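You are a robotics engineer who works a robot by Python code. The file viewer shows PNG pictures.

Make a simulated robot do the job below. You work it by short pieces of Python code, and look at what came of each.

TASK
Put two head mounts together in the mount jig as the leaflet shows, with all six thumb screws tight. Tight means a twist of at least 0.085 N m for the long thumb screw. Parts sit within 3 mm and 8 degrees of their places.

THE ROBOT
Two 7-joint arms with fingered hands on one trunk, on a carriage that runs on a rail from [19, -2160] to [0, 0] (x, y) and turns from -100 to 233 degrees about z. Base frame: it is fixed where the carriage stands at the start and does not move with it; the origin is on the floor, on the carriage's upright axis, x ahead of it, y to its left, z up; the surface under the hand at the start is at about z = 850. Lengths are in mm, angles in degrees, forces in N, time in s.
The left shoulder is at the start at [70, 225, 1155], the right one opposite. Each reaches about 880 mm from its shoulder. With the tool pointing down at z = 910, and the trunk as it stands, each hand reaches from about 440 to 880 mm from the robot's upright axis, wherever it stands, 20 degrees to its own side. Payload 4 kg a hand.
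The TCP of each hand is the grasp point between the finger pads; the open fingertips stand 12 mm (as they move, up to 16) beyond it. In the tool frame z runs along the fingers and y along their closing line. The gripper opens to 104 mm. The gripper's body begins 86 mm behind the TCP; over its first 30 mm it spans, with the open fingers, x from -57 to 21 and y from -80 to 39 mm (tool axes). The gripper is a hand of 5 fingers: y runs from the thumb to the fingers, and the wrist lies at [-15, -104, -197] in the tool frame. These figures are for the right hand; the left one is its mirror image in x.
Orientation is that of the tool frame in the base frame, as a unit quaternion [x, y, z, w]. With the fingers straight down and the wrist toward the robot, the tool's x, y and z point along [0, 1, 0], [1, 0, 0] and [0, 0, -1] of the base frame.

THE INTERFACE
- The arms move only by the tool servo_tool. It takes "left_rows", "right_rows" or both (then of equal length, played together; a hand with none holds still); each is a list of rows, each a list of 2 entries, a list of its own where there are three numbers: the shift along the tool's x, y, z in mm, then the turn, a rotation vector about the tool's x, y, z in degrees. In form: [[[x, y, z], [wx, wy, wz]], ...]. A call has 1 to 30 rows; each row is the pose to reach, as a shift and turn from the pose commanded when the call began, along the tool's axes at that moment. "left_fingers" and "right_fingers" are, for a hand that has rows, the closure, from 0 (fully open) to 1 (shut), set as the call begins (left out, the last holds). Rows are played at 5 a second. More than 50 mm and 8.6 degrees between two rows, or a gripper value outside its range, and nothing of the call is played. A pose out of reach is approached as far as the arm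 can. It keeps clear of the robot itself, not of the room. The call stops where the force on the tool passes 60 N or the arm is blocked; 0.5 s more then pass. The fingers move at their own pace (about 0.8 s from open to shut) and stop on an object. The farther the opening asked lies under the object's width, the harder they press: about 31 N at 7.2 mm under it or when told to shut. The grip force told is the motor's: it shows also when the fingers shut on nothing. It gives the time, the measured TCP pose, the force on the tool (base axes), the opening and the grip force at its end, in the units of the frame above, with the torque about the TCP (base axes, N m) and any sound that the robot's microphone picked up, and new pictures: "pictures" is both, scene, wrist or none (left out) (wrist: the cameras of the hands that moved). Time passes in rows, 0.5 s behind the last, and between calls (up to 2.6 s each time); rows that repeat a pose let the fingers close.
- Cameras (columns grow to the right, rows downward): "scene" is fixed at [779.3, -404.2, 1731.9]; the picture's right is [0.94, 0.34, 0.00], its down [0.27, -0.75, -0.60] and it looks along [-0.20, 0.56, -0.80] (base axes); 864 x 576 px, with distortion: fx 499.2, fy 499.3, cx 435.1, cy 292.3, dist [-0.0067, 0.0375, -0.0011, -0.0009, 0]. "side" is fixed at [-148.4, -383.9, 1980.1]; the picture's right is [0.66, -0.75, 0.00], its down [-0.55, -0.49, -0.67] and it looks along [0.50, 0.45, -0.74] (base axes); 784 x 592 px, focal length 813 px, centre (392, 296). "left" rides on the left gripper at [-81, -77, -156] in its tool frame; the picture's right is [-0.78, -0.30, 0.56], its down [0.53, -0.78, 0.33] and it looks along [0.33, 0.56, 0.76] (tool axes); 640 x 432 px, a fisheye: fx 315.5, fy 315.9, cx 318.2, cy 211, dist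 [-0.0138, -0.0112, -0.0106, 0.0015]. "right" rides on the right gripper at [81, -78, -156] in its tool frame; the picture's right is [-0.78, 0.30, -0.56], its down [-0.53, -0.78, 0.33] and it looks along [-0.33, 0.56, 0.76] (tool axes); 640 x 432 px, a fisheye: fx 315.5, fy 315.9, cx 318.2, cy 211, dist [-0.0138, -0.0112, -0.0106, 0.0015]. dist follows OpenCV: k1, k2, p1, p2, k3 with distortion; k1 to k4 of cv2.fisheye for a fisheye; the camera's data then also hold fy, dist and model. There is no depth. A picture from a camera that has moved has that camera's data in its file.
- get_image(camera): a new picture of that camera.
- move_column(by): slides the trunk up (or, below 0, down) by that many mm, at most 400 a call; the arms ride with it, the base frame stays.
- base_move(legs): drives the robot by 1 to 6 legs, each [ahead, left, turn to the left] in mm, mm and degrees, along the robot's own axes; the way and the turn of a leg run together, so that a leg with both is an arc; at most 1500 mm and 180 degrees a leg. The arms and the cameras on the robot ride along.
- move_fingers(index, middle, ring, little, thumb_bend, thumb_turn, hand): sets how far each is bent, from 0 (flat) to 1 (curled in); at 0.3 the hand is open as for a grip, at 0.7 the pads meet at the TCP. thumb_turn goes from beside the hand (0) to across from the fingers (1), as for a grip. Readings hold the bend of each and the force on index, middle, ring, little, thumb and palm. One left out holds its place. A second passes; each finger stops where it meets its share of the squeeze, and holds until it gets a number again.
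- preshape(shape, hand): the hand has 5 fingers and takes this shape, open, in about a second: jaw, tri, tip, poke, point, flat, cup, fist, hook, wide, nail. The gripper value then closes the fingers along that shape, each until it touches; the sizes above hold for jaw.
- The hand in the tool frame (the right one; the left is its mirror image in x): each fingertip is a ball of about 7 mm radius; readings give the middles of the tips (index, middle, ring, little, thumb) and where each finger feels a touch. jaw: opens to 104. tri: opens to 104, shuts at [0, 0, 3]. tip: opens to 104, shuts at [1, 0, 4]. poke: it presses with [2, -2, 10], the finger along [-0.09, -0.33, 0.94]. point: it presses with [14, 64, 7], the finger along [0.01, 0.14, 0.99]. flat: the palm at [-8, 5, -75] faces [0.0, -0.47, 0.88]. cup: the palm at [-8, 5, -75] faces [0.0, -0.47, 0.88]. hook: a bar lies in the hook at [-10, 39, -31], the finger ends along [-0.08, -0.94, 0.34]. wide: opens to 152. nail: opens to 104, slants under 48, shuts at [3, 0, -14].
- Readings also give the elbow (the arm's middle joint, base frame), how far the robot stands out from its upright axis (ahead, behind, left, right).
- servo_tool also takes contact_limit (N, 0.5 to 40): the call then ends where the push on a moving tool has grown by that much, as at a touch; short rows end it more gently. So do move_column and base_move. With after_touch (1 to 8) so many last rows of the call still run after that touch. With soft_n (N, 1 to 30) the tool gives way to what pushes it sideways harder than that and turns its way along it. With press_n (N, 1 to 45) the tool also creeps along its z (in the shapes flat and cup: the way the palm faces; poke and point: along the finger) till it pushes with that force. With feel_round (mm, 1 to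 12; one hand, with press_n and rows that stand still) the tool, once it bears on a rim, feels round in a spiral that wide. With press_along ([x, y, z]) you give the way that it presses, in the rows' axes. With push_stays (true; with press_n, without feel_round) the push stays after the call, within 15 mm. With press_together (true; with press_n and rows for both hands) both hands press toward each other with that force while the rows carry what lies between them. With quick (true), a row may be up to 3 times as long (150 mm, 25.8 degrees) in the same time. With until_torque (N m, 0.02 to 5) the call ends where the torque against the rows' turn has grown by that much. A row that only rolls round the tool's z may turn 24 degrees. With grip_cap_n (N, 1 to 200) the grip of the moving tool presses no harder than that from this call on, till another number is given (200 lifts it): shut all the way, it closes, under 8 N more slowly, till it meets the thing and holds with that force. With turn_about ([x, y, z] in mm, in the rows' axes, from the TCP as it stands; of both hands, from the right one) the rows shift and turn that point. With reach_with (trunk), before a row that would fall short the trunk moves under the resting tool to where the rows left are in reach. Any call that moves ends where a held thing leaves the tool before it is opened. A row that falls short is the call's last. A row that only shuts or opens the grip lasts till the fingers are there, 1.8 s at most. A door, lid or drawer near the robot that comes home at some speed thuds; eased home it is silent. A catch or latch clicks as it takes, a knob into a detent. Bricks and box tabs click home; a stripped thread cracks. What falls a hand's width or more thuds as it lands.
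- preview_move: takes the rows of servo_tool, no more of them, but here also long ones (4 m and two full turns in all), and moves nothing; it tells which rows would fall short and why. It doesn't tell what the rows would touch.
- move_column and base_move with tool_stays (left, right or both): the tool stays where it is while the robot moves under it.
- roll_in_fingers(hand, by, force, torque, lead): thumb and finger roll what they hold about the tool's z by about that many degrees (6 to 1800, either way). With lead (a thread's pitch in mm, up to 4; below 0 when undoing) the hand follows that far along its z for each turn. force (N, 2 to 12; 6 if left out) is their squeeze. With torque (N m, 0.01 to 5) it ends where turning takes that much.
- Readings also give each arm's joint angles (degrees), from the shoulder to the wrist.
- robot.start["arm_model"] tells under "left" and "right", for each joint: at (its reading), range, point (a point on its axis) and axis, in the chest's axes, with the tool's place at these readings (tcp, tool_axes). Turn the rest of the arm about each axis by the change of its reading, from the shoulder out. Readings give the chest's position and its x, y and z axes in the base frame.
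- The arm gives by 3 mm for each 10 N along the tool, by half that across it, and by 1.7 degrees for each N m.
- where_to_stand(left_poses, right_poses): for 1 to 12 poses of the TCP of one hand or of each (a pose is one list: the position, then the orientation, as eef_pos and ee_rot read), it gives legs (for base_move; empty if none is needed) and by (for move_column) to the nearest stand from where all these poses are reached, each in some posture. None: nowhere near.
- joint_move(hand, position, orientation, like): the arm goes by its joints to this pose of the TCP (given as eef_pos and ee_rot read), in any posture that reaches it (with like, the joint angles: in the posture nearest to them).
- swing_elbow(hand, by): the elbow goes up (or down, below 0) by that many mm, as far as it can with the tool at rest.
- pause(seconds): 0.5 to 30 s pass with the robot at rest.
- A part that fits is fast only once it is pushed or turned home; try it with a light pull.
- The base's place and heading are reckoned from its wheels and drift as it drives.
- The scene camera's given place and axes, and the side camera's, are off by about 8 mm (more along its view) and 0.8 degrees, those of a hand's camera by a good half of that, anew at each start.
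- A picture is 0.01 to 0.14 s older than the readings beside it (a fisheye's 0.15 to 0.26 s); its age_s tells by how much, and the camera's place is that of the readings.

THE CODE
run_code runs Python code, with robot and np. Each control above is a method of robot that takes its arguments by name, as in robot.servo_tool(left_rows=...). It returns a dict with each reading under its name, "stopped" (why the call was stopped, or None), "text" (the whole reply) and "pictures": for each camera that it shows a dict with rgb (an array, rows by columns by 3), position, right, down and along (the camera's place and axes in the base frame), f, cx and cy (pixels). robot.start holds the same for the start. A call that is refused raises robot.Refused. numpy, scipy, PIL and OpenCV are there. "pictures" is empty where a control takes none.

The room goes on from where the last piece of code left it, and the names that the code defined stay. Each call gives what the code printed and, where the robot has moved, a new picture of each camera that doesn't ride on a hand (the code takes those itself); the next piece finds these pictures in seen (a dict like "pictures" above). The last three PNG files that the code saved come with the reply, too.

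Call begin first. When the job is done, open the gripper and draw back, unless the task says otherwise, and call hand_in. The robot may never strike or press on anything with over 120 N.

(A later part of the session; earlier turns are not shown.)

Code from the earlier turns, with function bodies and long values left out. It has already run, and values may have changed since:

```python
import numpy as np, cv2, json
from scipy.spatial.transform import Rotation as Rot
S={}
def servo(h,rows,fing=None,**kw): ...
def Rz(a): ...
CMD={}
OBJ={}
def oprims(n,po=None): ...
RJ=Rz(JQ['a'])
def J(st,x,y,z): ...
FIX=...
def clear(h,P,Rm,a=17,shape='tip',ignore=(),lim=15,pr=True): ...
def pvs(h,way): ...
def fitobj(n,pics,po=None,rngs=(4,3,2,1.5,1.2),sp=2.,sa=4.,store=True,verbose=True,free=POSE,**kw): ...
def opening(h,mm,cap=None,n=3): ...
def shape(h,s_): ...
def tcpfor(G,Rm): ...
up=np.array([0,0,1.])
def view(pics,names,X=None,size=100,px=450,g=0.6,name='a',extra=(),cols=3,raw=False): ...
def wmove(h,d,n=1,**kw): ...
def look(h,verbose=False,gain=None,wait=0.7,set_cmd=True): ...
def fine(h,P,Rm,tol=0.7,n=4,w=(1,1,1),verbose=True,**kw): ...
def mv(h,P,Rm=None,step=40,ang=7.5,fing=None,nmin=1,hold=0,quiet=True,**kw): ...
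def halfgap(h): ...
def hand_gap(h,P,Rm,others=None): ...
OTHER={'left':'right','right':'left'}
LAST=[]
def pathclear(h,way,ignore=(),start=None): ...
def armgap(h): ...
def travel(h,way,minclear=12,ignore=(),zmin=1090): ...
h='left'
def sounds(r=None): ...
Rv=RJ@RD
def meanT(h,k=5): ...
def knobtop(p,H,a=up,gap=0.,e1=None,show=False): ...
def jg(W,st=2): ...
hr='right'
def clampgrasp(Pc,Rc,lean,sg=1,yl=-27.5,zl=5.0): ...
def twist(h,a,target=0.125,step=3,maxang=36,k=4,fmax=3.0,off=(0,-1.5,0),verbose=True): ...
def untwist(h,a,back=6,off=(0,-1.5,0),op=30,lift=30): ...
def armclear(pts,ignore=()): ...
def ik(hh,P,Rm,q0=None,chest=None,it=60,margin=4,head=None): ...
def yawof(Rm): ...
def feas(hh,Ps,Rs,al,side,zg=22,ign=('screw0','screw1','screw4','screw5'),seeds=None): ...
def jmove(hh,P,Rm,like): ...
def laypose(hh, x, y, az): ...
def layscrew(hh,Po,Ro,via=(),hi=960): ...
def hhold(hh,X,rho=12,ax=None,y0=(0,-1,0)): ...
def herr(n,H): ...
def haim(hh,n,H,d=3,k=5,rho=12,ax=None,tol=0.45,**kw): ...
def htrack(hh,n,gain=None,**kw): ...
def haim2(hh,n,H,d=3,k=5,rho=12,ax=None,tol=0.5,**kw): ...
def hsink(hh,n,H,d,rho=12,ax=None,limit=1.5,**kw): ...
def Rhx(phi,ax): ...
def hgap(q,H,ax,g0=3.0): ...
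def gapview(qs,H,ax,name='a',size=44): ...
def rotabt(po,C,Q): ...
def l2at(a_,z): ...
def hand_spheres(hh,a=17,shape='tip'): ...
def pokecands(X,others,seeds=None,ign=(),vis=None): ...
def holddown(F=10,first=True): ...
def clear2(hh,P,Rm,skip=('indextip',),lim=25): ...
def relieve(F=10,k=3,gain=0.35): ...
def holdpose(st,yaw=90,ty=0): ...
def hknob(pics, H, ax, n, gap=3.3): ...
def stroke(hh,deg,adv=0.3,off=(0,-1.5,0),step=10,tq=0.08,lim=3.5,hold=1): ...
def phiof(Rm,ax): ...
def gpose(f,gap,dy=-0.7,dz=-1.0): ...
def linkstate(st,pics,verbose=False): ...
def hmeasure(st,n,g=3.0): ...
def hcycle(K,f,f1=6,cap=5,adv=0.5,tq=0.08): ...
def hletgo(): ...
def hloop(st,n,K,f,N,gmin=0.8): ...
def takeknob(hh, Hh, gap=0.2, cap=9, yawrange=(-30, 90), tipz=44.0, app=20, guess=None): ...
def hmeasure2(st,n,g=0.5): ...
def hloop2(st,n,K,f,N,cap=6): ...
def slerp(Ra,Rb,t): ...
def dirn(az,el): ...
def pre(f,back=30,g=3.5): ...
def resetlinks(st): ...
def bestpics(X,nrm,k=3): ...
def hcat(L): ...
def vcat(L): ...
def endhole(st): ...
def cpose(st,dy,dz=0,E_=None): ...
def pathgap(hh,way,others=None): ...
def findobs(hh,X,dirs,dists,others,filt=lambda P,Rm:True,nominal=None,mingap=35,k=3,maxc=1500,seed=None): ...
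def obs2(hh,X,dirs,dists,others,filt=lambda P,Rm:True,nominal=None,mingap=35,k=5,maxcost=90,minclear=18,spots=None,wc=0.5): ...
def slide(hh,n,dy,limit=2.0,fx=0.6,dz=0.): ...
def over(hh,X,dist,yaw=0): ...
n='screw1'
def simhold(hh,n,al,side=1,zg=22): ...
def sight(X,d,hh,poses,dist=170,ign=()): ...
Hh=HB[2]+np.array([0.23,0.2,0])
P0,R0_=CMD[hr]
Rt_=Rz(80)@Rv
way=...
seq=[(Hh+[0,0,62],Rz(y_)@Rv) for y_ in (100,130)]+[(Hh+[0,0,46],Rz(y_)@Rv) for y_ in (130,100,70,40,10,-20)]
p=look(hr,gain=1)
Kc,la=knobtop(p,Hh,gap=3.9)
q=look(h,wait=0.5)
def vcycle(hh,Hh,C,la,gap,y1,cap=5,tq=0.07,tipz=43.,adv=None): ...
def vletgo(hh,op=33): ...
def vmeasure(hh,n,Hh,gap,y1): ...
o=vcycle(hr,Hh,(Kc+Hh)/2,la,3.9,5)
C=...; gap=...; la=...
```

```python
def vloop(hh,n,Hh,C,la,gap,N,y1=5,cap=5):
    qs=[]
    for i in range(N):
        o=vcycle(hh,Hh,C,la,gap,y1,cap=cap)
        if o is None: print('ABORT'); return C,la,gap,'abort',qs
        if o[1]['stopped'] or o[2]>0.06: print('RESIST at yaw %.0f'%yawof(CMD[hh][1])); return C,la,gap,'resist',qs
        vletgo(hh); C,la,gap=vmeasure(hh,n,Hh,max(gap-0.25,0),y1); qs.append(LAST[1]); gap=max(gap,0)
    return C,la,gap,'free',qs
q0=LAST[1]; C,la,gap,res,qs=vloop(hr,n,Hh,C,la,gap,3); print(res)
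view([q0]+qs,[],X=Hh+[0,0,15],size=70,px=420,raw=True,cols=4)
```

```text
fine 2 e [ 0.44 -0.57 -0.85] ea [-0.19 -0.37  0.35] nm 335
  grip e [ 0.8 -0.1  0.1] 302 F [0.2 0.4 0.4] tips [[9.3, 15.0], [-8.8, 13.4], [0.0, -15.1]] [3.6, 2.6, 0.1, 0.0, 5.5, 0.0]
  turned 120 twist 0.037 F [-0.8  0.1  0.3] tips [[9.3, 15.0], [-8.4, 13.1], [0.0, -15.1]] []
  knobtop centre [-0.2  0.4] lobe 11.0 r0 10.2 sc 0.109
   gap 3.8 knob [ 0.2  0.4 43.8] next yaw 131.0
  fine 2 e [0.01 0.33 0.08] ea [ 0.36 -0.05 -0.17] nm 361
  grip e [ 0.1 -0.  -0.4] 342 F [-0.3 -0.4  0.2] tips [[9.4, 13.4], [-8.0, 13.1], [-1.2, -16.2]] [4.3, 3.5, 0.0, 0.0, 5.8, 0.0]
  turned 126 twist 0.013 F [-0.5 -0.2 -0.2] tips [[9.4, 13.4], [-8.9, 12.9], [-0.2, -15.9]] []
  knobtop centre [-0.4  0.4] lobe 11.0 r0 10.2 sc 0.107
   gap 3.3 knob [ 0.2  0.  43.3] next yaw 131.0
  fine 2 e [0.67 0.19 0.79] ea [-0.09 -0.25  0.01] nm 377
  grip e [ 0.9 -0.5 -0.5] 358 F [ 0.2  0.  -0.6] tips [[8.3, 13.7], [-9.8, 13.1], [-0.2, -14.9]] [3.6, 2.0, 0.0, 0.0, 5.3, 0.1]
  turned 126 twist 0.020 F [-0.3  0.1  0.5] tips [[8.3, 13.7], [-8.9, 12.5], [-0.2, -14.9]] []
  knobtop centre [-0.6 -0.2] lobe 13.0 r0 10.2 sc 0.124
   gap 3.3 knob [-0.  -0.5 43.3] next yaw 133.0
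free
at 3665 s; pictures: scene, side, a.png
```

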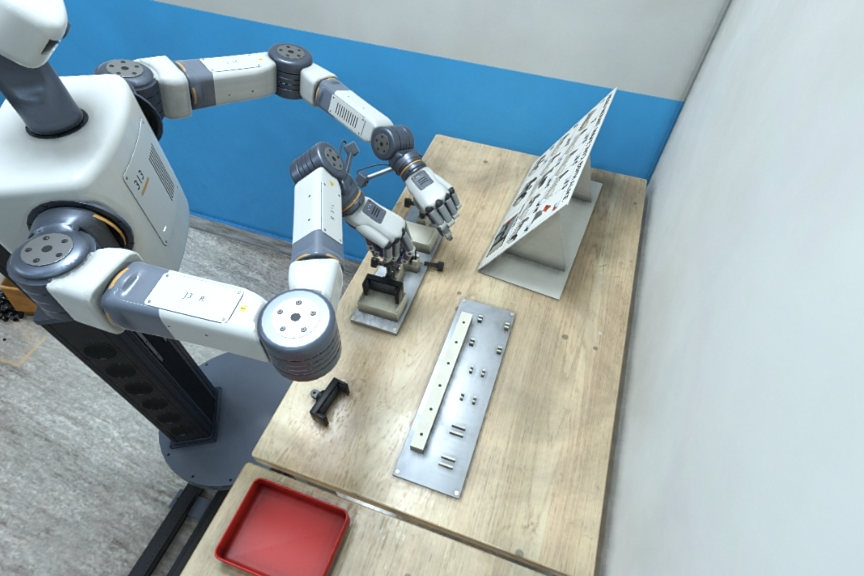

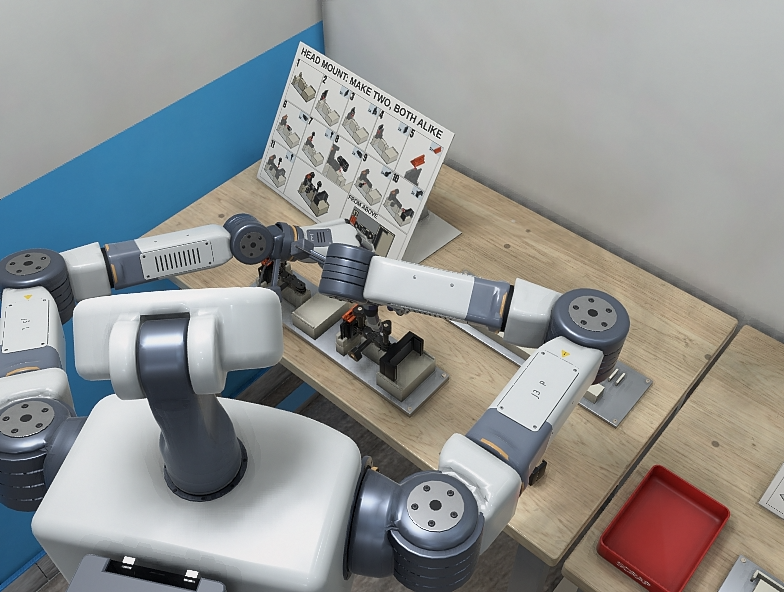

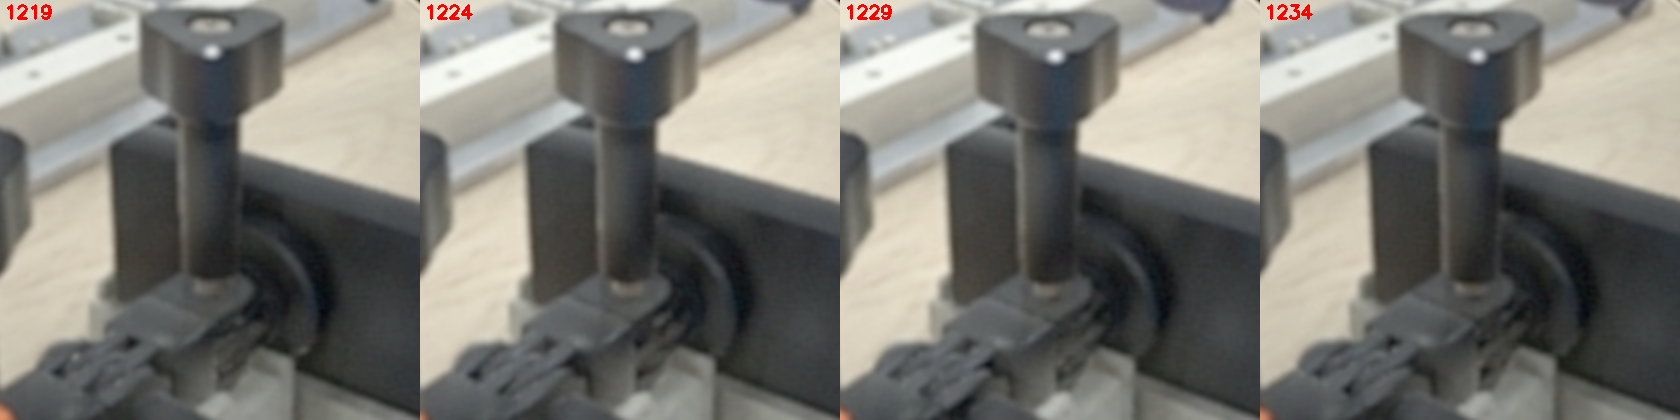

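```python
q0=qs[-1]; C,la,gap,res,qs=vloop(hr,n,Hh,C,la,gap,6); print(res)
view([q0]+qs[1::2],[],X=Hh+[0,0,15],size=70,px=420,raw=True,cols=4)
```

```text
fine 1 e [-0.12  0.21  0.32] ea [0.57 0.12 0.02] nm 357
  grip e [-0.7 -0.5  0. ] 341 F [ 0.4 -0.4  0.2] tips [[7.9, 12.3], [-8.8, 15.3], [-0.2, -15.1]] [2.5, 3.2, 0.2, 0.0, 4.9, 0.0]
  stop: stopped in row 8 (right hand): the force on the tool changed by as much as was asked; the commanded pose now l
  turned 60 twist 0.000 F [-0.2 -0.   2.1] tips [[7.9, 12.3], [-8.8, 15.3], [-0.2, -15.1]] []
RESIST at yaw 73
resist
at 3680 s; pictures: scene, side, a.png
```

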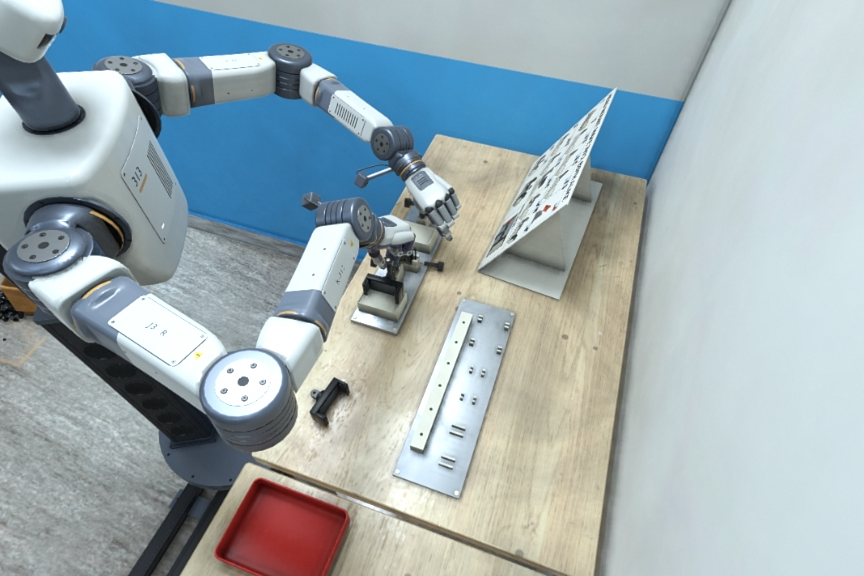

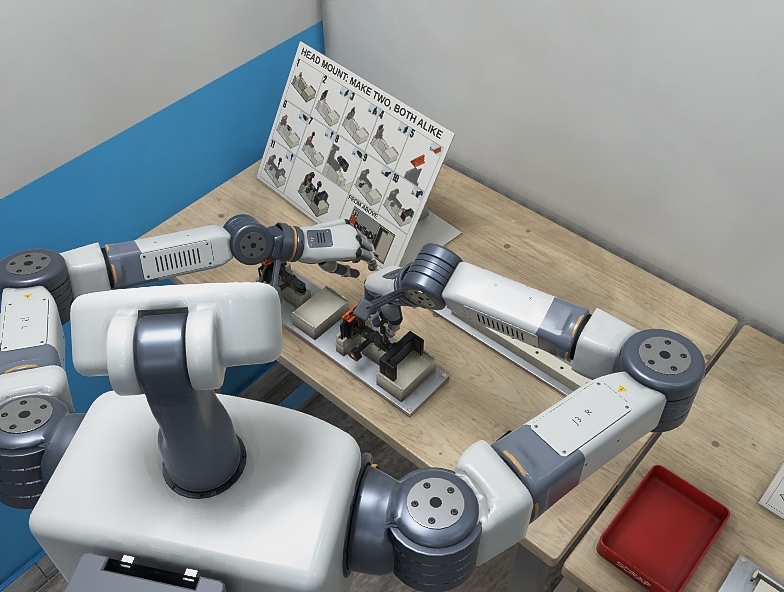

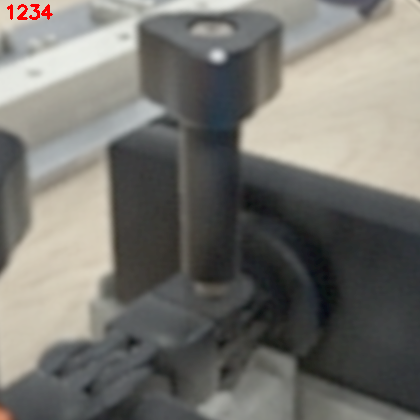

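```python
d,r=stroke(hr,yawof(CMD[hr][1])-5,adv=0.0,tq=0.07,lim=5); print(d,meanT(hr,3))
def vcycle(hh,Hh,C,la,gap,y1,cap=5,tq=0.07,tipz=43.,adv=None):
    Rm=Rz(la)@Rv; P=np.array([C[0],C[1],Hh[2]+tipz+gap])+Rm@[0,1.0,0]
    mv(hh,P+[0,0,17],Rm,ang=8); p=fine(hh,P+[0,0,15],Rm,tol=0.8,n=2); r=mv(hh,P,Rm,step=2.5,contact_limit=2)
    if r['stopped']: print('  touched on the way in'); return None
    p=look(hh); r=servo(hh,[[[0,0,0],[0,0,0]]]*8,1.0,grip_cap_n=cap); T,F=meanT(hh,2); tp=np.array(S[hh+'_fingertips'])[[0,1,4],:2]
    print('  grip e',np.round(p['Pt']-P,1),p['nm'],'F',np.round(F,1),'tips',tp.tolist(),S[hh+'_finger forces'])
    if np.linalg.norm(F)>2.5: return None
    d,r=stroke(hh,la-y1,adv=(la-y1)/360*0.8 if adv is None else adv,tq=tq,lim=5); T,F=meanT(hh,3); print('  turned %.0f'%d,'twist %.3f'%T[2],'F',np.round(F,1),'tips',np.array(S[hh+'_fingertips'])[[0,1,4],:2].tolist(),sounds(r)); return d,r,T[2]
if not r['stopped']:
    vletgo(hr); C,la,gap=vmeasure(hr,n,Hh,3.0,5); C,la,gap,res,qs=vloop(hr,n,Hh,C,la,gap,5); print(res)
    view([q0]+qs[::2],[],X=Hh+[0,0,15],size=70,px=420,raw=True,cols=4)
```

```text
68.26079789597858 (array([-0.   ,  0.017,  0.023]), array([-0.533, -0.567, -0.367]))
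  knobtop centre [-0.4 -0.4] lobe 3.0 r0 10.2 sc 0.112
   gap 2.9 knob [-0.1 -0.3 42.9] next yaw 123.0
  fine 2 e [ 0.55  0.07 -0.58] ea [ 0.06  0.25 -0.11] nm 318
  grip e [-0.7  0.4  1.6] 283 F [-0.6 -0.3  0.2] tips [[9.5, 14.5], [-9.0, 12.3], [0.0, -15.2]] [2.5, 2.4, 0.0, 0.0, 4.5, 0.0]
  turned 118 twist 0.010 F [-0.3 -0.2  0.5] tips [[9.5, 14.5], [-9.0, 12.3], [0.0, -15.2]] []
  knobtop centre [-0.4  0.4] lobe 13.0 r0 10.2 sc 0.117
   gap 2.8 knob [-0.1  0.5 42.8] next yaw 133.0
  fine 1 e [0.51 0.52 0.15] ea [ 0.18  0.14 -0.01] nm 363
  grip e [ 0.1 -0.  -0.6] 340 F [ 0.1  0.2 -0.4] tips [[9.0, 14.9], [-9.4, 13.2], [-0.2, -15.0]] [3.5, 1.4, 0.1, 0.0, 4.5, 0.0]
  turned 128 twist -0.007 F [ 0.  -0.1 -0.1] tips [[9.0, 14.9], [-10.5, 12.9], [-0.2, -15.0]] []
  knobtop centre [0.2 1. ] lobe 9.0 r0 10.2 sc 0.100
   gap 2.6 knob [ 0.7  1.  42.6] next yaw 129.0
  fine 2 e [-0.08 -0.07  0.4 ] ea [ 0.16 -0.06 -0.1 ] nm 349
  grip e [-0.2 -0.1 -1.1] 318 F [0.8 0.  0. ] tips [[9.6, 11.7], [-9.3, 9.9], [-0.2, -16.8]] [2.6, 1.5, 0.0, 0.0, 3.9, 0.1]
  turned 124 twist 0.007 F [-0.1 -0.9  1.4] tips [[9.6, 11.7], [-9.3, 9.9], [0.3, -18.2]] []
  knobtop centre [-0.2  0.2] lobe 22.0 r0 10.2 sc 0.109
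   gap 2.2 knob [-0.1  0.3 42.2] next yaw 22.0
  fine 1 e [-0.62  0.33  0.27] ea [0.07 0.05 0.16] nm 471
  grip e [0.3 0.6 0.1] 491 F [-0.2 -0.1 -0.1] tips [[7.9, 10.6], [-8.2, 16.0], [0.3, -16.4]] [1.6, 1.8, 0.0, 0.0, 2.7, 0.0]
  turned 17 twist 0.017 F [-0.5 -0.2 -0.2] tips [[7.9, 10.6], [-9.8, 16.9], [0.3, -16.4]] []
  knobtop centre [ 0.8 -0.8] lobe 1.0 r0 10.2 sc 0.117
   gap 1.5 knob [ 2.  -2.2 41.5] next yaw 121.0
  fine 1 e [ 0.27 -0.06  0.45] ea [0.03 0.02 0.28] nm 296
  grip e [-0.6 -0.2  1.9] 288 F [ 0.1 -0.6  1. ] tips [[8.7, 12.1], [-9.4, 13.1], [0.1, -17.4]] [2.1, 2.6, 0.1, 0.0, 4.1, 0.1]
  turned 116 twist 0.040 F [-0.4  0.4  2.8] tips [[8.7, 12.1], [-9.4, 13.1], [-0.5, -15.9]] []
  knobtop centre [ 0.8 -0.6] lobe 11.0 r0 10.2 sc 0.126
   gap 2.0 knob [ 0.6 -0.4 41.9] next yaw 131.0
free
at 3789 s; pictures: scene, side, a.png
```

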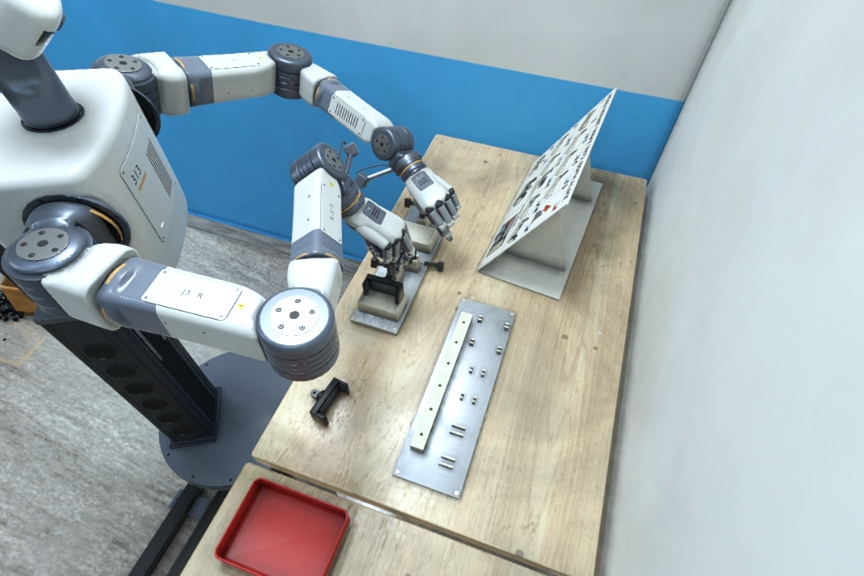

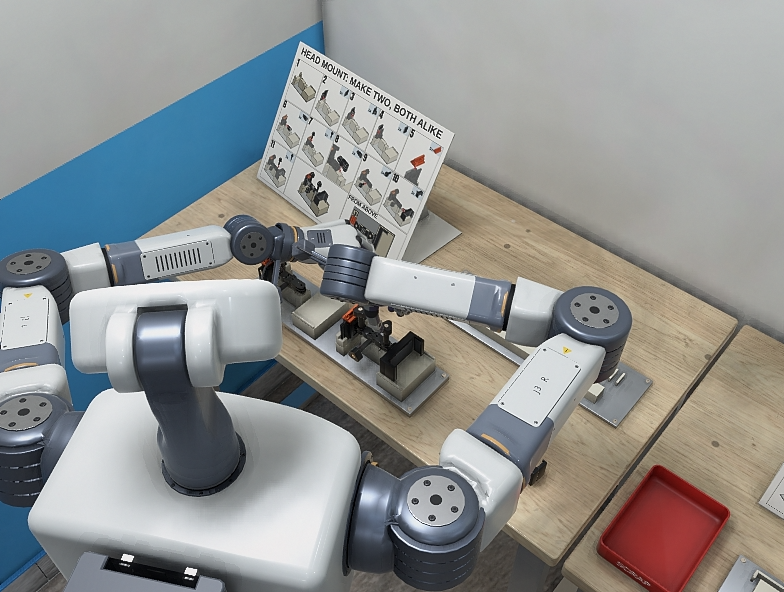

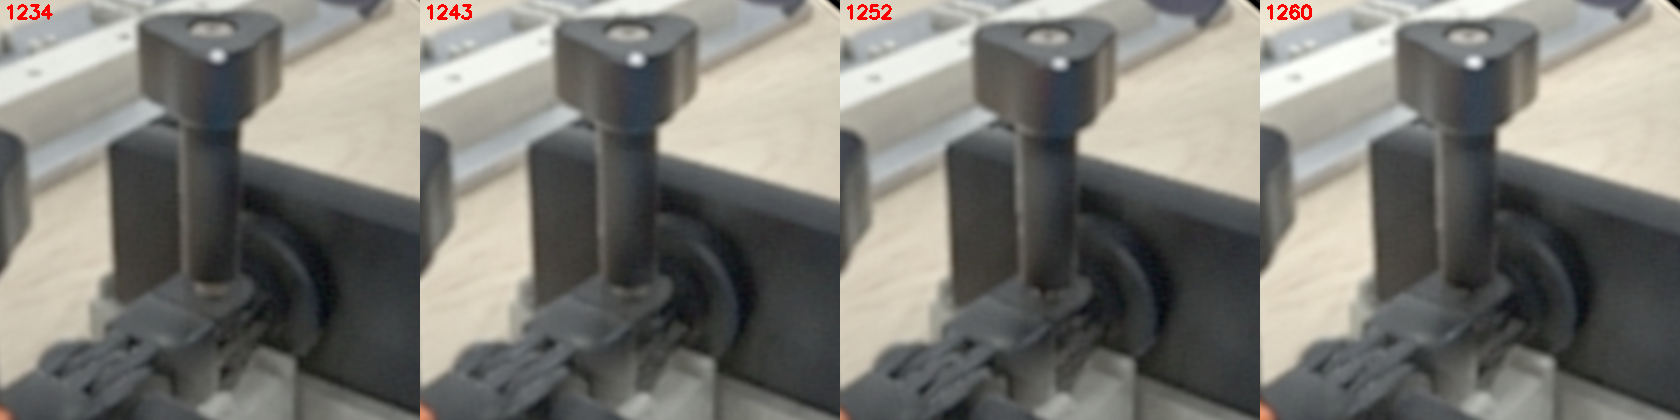

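```python
q0=qs[-1]; C,la,gap,res,qs=vloop(hr,n,Hh,C,la,gap,7); print(res)
q=look(h,wait=0.5); view([q0]+qs[-2:]+[q],[],X=Hh+[0,0,15],size=70,px=420,raw=True,cols=4)
```

```text
fine 1 e [ 0.03  0.41 -0.13] ea [ 0.47  0.01 -0.01] nm 358
  grip e [-0.  -0.6  0.9] 355 F [ 0.3 -0.5  1.4] tips [[9.6, 13.9], [-9.2, 13.4], [-0.3, -15.9]] [1.5, 1.8, 0.0, 0.0, 3.4, 0.0]
  turned 126 twist 0.027 F [-0.3 -0.3  0.4] tips [[8.2, 14.0], [-9.1, 11.7], [0.7, -16.7]] []
  knobtop centre [-0.6  0.2] lobe 13.0 r0 10.2 sc 0.116
   gap 1.7 knob [-0.1 -0.  41.7] next yaw 133.0
  fine 1 e [-0.1   0.42  0.19] ea [ 0.37  0.12 -0.14] nm 358
  grip e [ 0.3  0.4 -0.6] 331 F [ 0.2 -0.  -0.3] tips [[9.0, 13.4], [-7.3, 10.9], [-0.4, -16.3]] [2.6, 2.7, 0.0, 0.0, 5.2, 0.0]
  turned 128 twist 0.023 F [-0.2 -0.6  0.5] tips [[8.6, 13.2], [-9.2, 10.9], [0.4, -16.5]] []
  knobtop centre [-0.4  0.6] lobe 13.0 r0 10.2 sc 0.113
   gap 1.6 knob [-0.2  0.7 41.6] next yaw 133.0
  fine 2 e [0.98 0.27 0.47] ea [0.19 0.11 0.1 ] nm 365
  grip e [-0.6 -0.3 -0.4] 330 F [0.3 0.2 0.1] tips [[9.7, 12.7], [-8.1, 13.1], [-0.7, -15.3]] [2.4, 2.7, 0.0, 0.0, 4.7, 0.0]
  turned 128 twist 0.020 F [ 0.2 -0.4 -0.2] tips [[9.7, 12.7], [-8.1, 13.1], [1.4, -16.4]] []
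  knobtop centre [-0.6  0.2] lobe 7.0 r0 10.2 sc 0.108
   gap 1.0 knob [-0.3  0.1 41. ] next yaw 127.0
  fine 2 e [0.01 0.63 0.23] ea [0.   0.21 0.17] nm 350
  grip e [ 0.5  0.1 -0.2] 299 F [0.4 0.  0. ] tips [[9.6, 14.4], [-8.5, 12.3], [0.5, -15.1]] [2.3, 1.9, 0.0, 0.0, 4.0, 0.0]
  stop: stopped in row 8 (right hand): the torque grew by the amount asked; the commanded pose is now the measured one
  turned 63 twist 0.103 F [-0.5 -0.7  0.7] tips [[9.2, 13.5], [-8.8, 12.0], [-1.0, -15.1]] []
RESIST at yaw 64
resist
at 3867 s; pictures: scene, side, a.png
```

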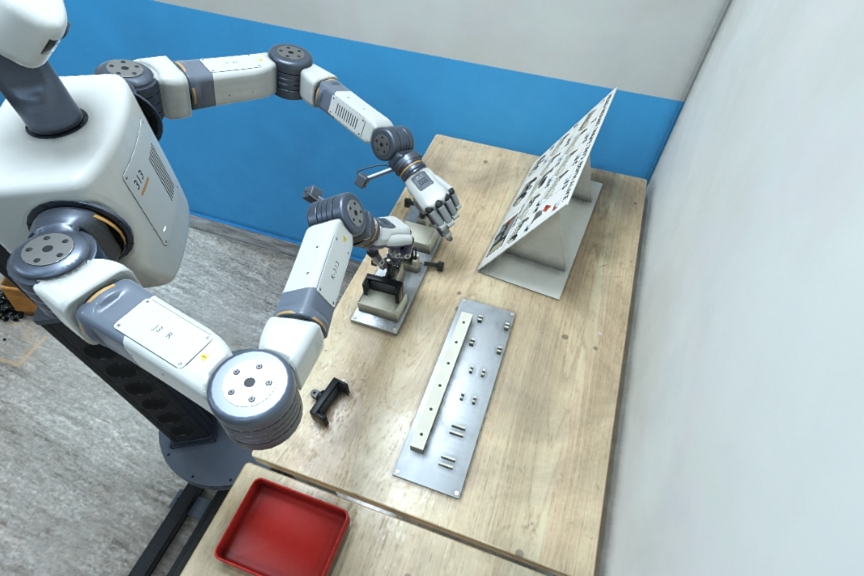

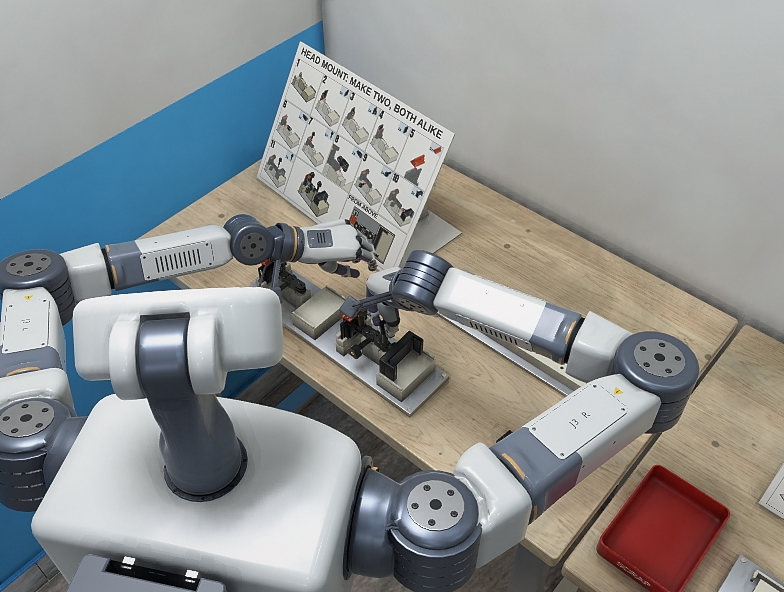

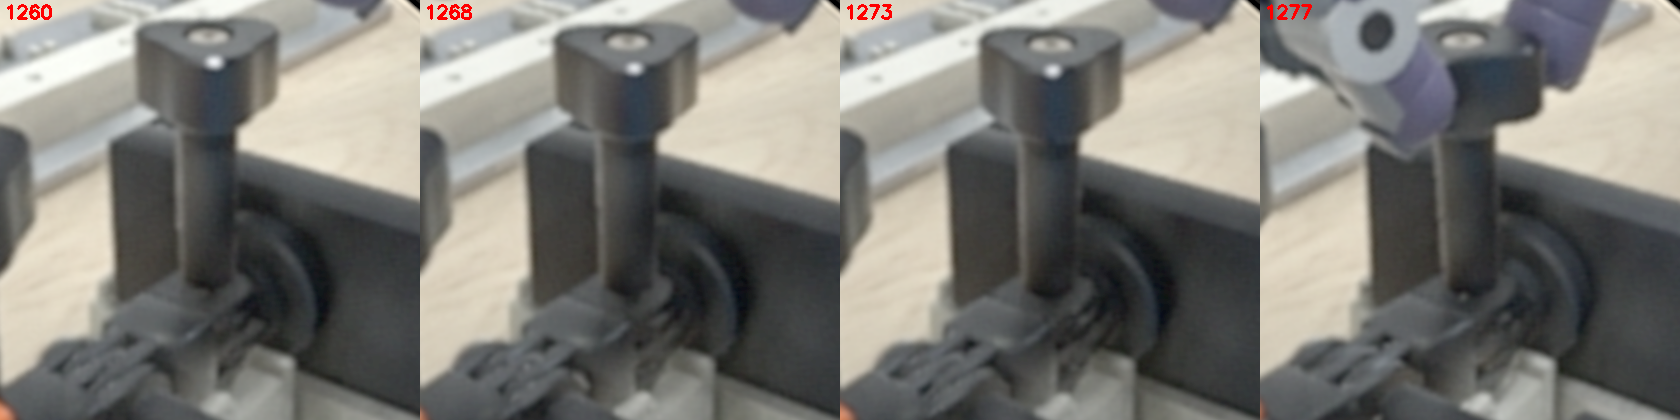

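```python
r=servo(hr,[[[0,0,0],[0,0,0]]]*6,1.0,grip_cap_n=9); T,F=meanT(hr,6); print(T,F,S['right_finger forces'])
t,ang=twist(hr,up,target=0.14,step=2.5,maxang=25); print(t,ang)
p=look(hr,gain=1); q=look(h,wait=0.5); view([p,q],[],X=Hh+[0,0,15],size=110,px=520,raw=True,cols=2)
```

```text
[0.03  0.017 0.132] [-1.033 -0.967  0.117] [8.4, 2.8, 0.1, 0.0, 10.3, 0.0]
  ang 2.5 twist 0.148 T [-0.    0.01  0.15] F [-0.8 -1.5 -0.2] ff 8.4 2.7 10.8 tips [[9.2, 13.5], [-8.8, 12.0], [-1.0, -15.1]] []
0.14833333333333334 2.5
at 3879 s; pictures: scene, side, a.png
```

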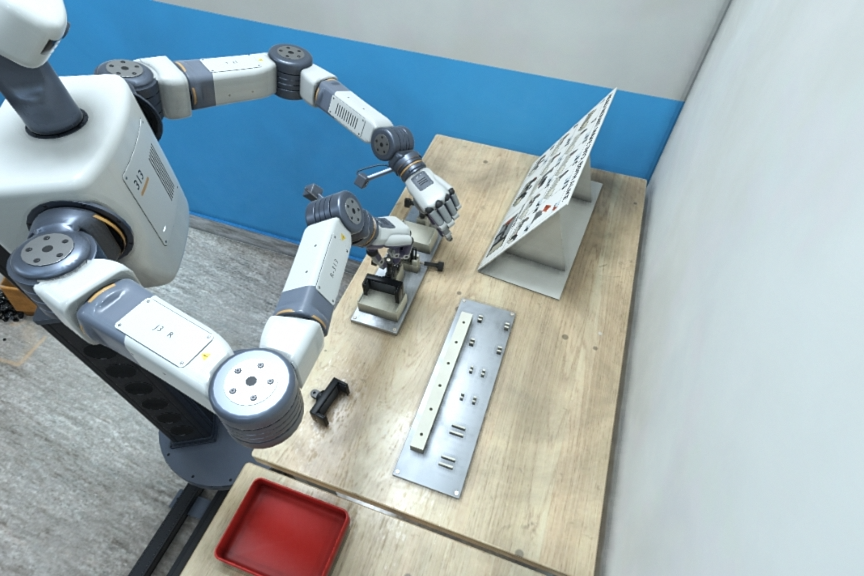

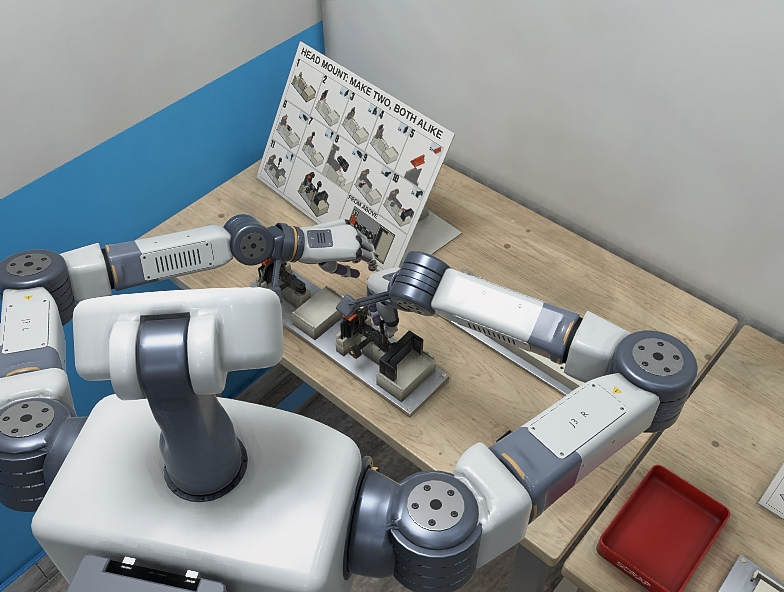

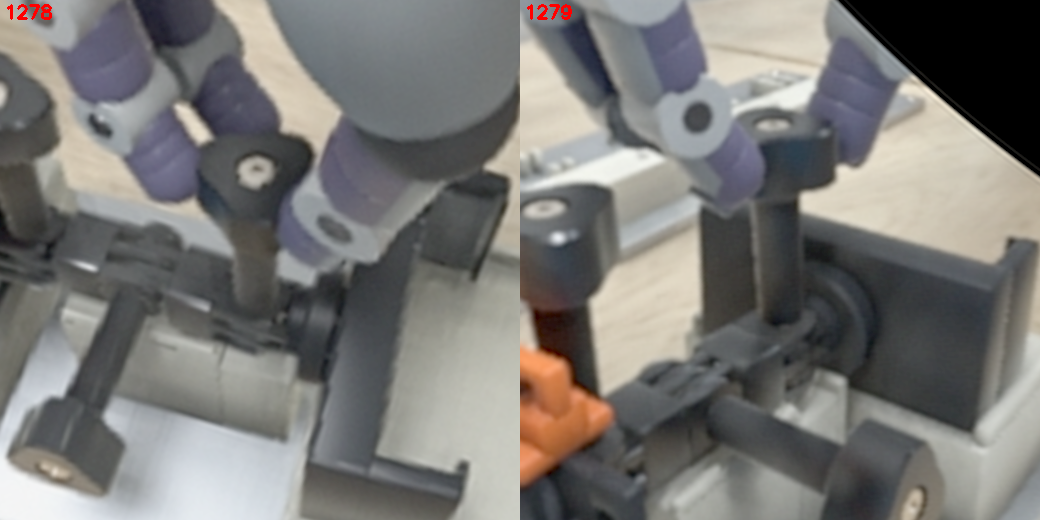

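```python
untwist(hr,up,back=8,op=31,lift=30); T,F=meanT(hr,10); print('zero',T,F)
C,la,gap=vmeasure(hr,n,Hh,0.6,5); p,q=LAST; LOBE={'screw1':la}
oc=FIX['jig']+oprims('screw2')+oprims('screw5')+oprims('link2')+oprims(n)
fitobj('clampA',[p,q],sp=1,sa=1.5,occ=oc+oprims('link3')); print(jg(OBJ['clampA'][0],2),Rot.from_matrix(RJ.T@OBJ['clampA'][1]).as_rotvec(degrees=True))
view([p,q],[n,'clampA'],X=Hh+[0,10,5],size=160,px=560,raw=True,cols=2)
```

```text
eased: twist 0.100 [ 0.2 -0.5  0. ]
  open 30.2 [0.1, 0.1, 0.0, 0.1, 0.0, 0.0] []
[]
zero [-0.    -0.007  0.001] [0.14 0.02 0.12]
  knobtop centre [-0.6  0.4] lobe 89.0 r0 10.2 sc 0.157
   gap 0.7 knob [-0.5  0.5 40.7] next yaw 89.0
  fit clampA n 633 med 0.25 d [0.1  0.98 0.31] da [-0.7 -0.4  1. ] sd [0.08 0.06 0.08 0.22 0.15 0.11]
[ -0.7 -72.2 911.5] [-0.411 -0.219  1.164]
at 3892 s; pictures: scene, side, a.png
```

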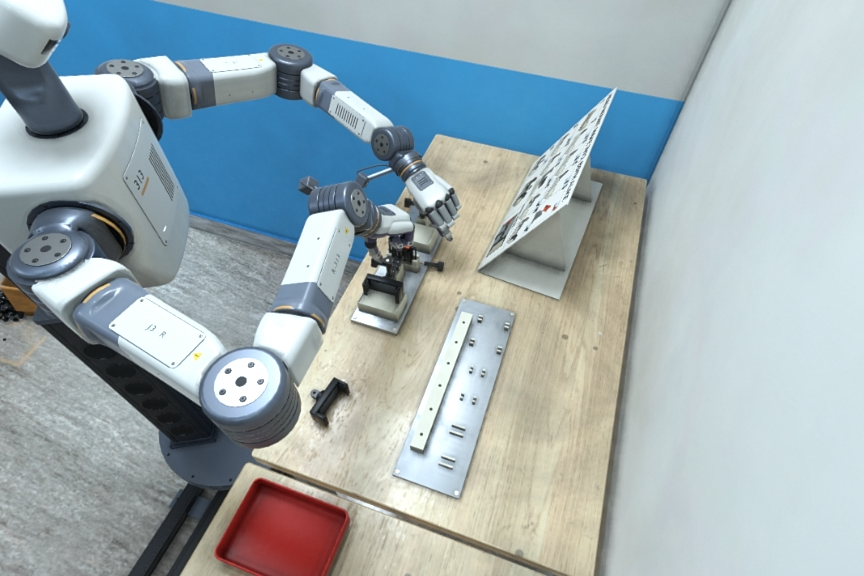

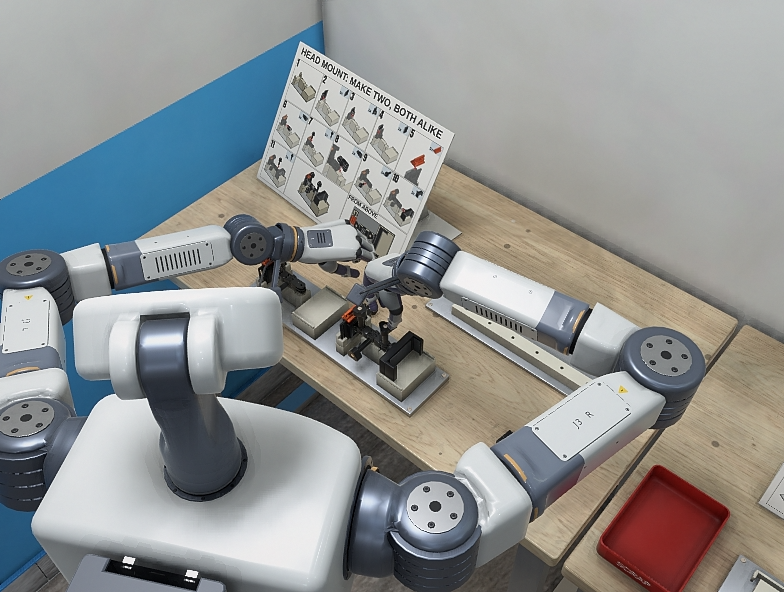

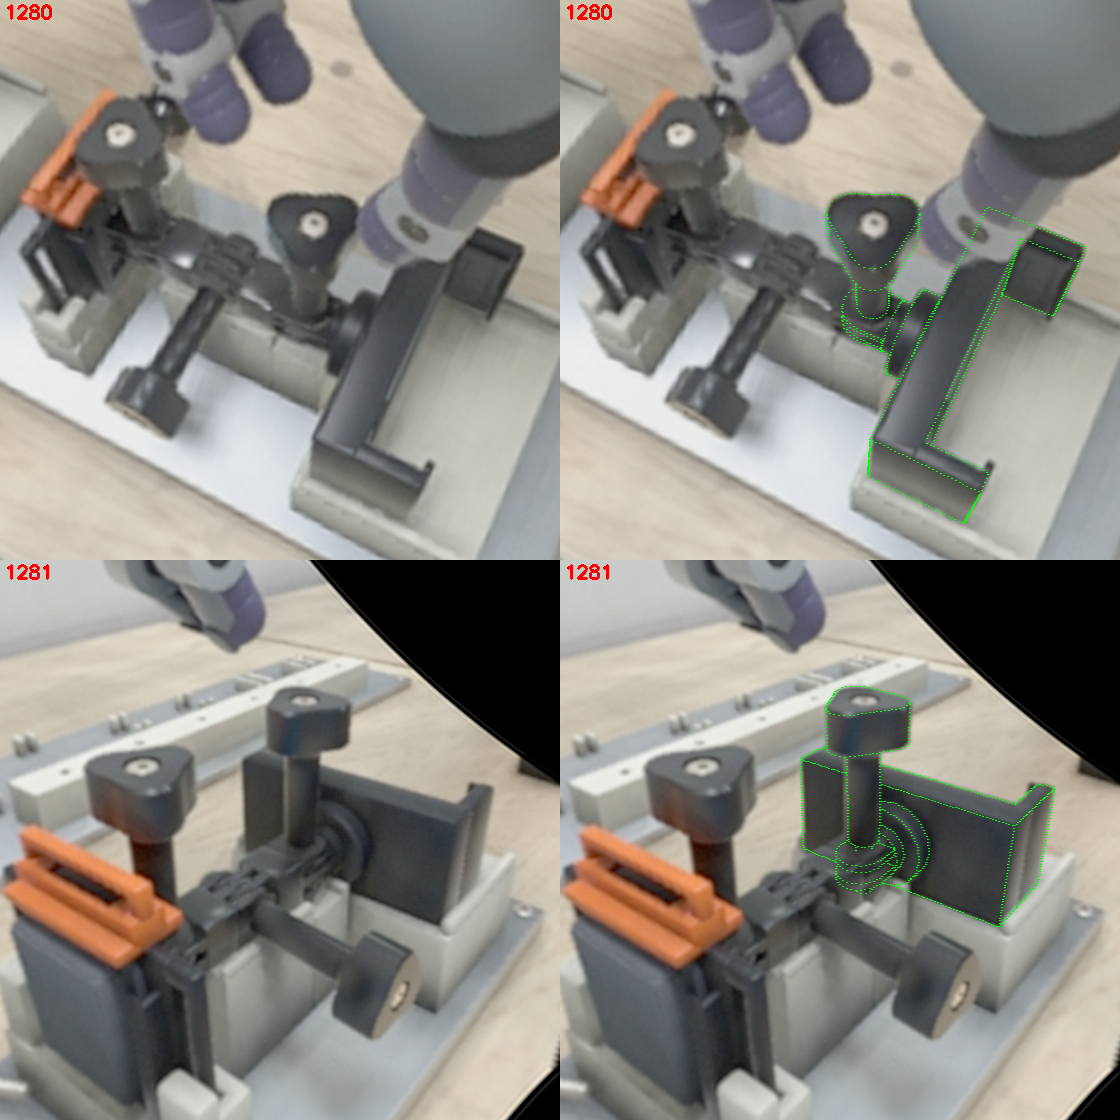

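```python
st=1; E=endhole(1); print(jg(E,1)); E=J(1,0,-73.3,911.8)
n='clampB'; print(OBJ[n])
for lean in (-20,-10,0,10,20,30):
    G,Rm=clampgrasp(*OBJ[n],lean); Pg=tcpfor(G,Rm); q,ne,pts=ik(hr,Pg,Rm,it=80); s1=('pick',np.round(q).tolist(),round(ne,1),clear(hr,Pg,Rm,52,pr=False,ignore=[n],lim=12))
    G,Rm=clampgrasp(*cpose(1,0),lean); Pg=tcpfor(G,Rm); q,ne,pts=ik(hr,Pg,Rm,it=80); s2=('put',np.round(Rm[:,2],2),np.round(q).tolist(),round(ne,1),armclear(pts),clear(hr,Pg,Rm,52,pr=False,ignore=[n],lim=15))
    G,Rm=clampgrasp(*cpose(1,-20,15),lean); Pg=tcpfor(G,Rm); s3=clear(hr,Pg,Rm,47,pr=False,ignore=[n],lim=25)
    print(lean,s1,s2,s3,sep='\n   ')
G,Rm=clampgrasp(*cpose(1,0),0); Pg=tcpfor(G,Rm); q,ne,pts=ik(h,Pg,Rm,it=80); print('left',np.round(q),ne,clear(h,Pg,Rm,52,pr=False,ignore=[n],lim=25))
```

```text
[  0.5 -74.7 911.9]
(array([445.848, -90.584, 867.538]), array([[ 0.128, -0.992, -0.011],
       [ 0.992,  0.128,  0.005],
       [-0.004, -0.012,  1.   ]]))
-20
   ('pick', [73.0, 99.0, -104.0, 140.0, 45.0, -31.0, 0.0], np.float64(2.3), [(11.6, 'table', 'indextip')])
   ('put', array([ 0.  , -0.34, -0.94]), [84.0, -16.0, -96.0, 51.0, 53.0, -104.0, 87.0], np.float64(0.1), (91, 'screw3'), [(9.4, 'jig', 'indextip')])
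   [(24.4, 'jig', 'indextip')]
-10
   ('pick', [73.0, 98.0, -99.0, 135.0, 71.0, -32.0, -15.0], np.float64(0.0), [])
   ('put', array([ 0.  , -0.17, -0.98]), [83.0, -8.0, -92.0, 65.0, 50.0, -102.0, 96.0], np.float64(0.0), (97, 'screw3'), [(11.0, 'jig', 'indextip')])
   []
0
   ('pick', [73.0, 95.0, -97.0, 129.0, 93.0, -36.0, -28.0], np.float64(0.0), [])
   ('put', array([ 0.,  0., -1.]), [81.0, -2.0, -90.0, 75.0, 46.0, -98.0, 104.0], np.float64(0.0), (94, 'screw1'), [(12.6, 'jig', 'indextip')])
   [(24.4, 'capA', 'little')]
10
   ('pick', [72.0, 93.0, -95.0, 122.0, 109.0, -42.0, -37.0], np.float64(0.0), [])
   ('put', array([-0.  ,  0.17, -0.98]), [78.0, 4.0, -88.0, 84.0, 40.0, -94.0, 111.0], np.float64(0.3), (90, 'screw2'), [(11.0, 'jig', 'middletip')])
   [(15.9, 'capA', 'little'), (22.7, 'plateA', 'little')]
20
   ('pick', [70.0, 89.0, -93.0, 114.0, 122.0, -49.0, -42.0], np.float64(0.0), [(11.9, 'table', 'middletip')])
   ('put', array([-0.  ,  0.34, -0.94]), [75.0, 9.0, -86.0, 92.0, 33.0, -89.0, 117.0], np.float64(0.3), (79, 'screw1'), [(9.6, 'jig', 'middletip')])
   [(9.1, 'capA', 'little'), (12.8, 'plateA', 'little'), (16.6, 'screw2', 'little'), (21.5, 'padB', 'little'), (22.6, 'sliderA', 'little'), (24.6, 'jig', 'middletip')]
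30
   ('pick', [67.0, 86.0, -91.0, 107.0, 132.0, -56.0, -45.0], np.float64(0.1), [(10.5, 'table', 'middletip')])
   ('put', array([-0.  ,  0.5 , -0.87]), [70.0, 14.0, -84.0, 98.0, 25.0, -83.0, 122.0], np.float64(0.4), (62, 'screw2'), [(6.6, 'capA', 'little'), (7.2, 'screw2', 'palm'), (8.0, 'plateA', 'little'), (8.2, 'jig', 'middletip'), (11.5, 'padB', 'little')])
   [(1.7, 'capA', 'little'), (4.8, 'plateA', 'little'), (9.6, 'screw2', 'little'), (10.6, 'padB', 'little'), (12.4, 'sliderA', 'little'), (23.2, 'jig', 'middletip')]
left [ 84.  37. -93. 100.  59. -55.  44.] 0.06369235510564897 [(12.6, 'jig', 'indextip'), (21.9, 'screw3', 'little'), (23.0, 'link1', 'middle')]
at 3892 s; pictures: none, as the robot has not moved
```

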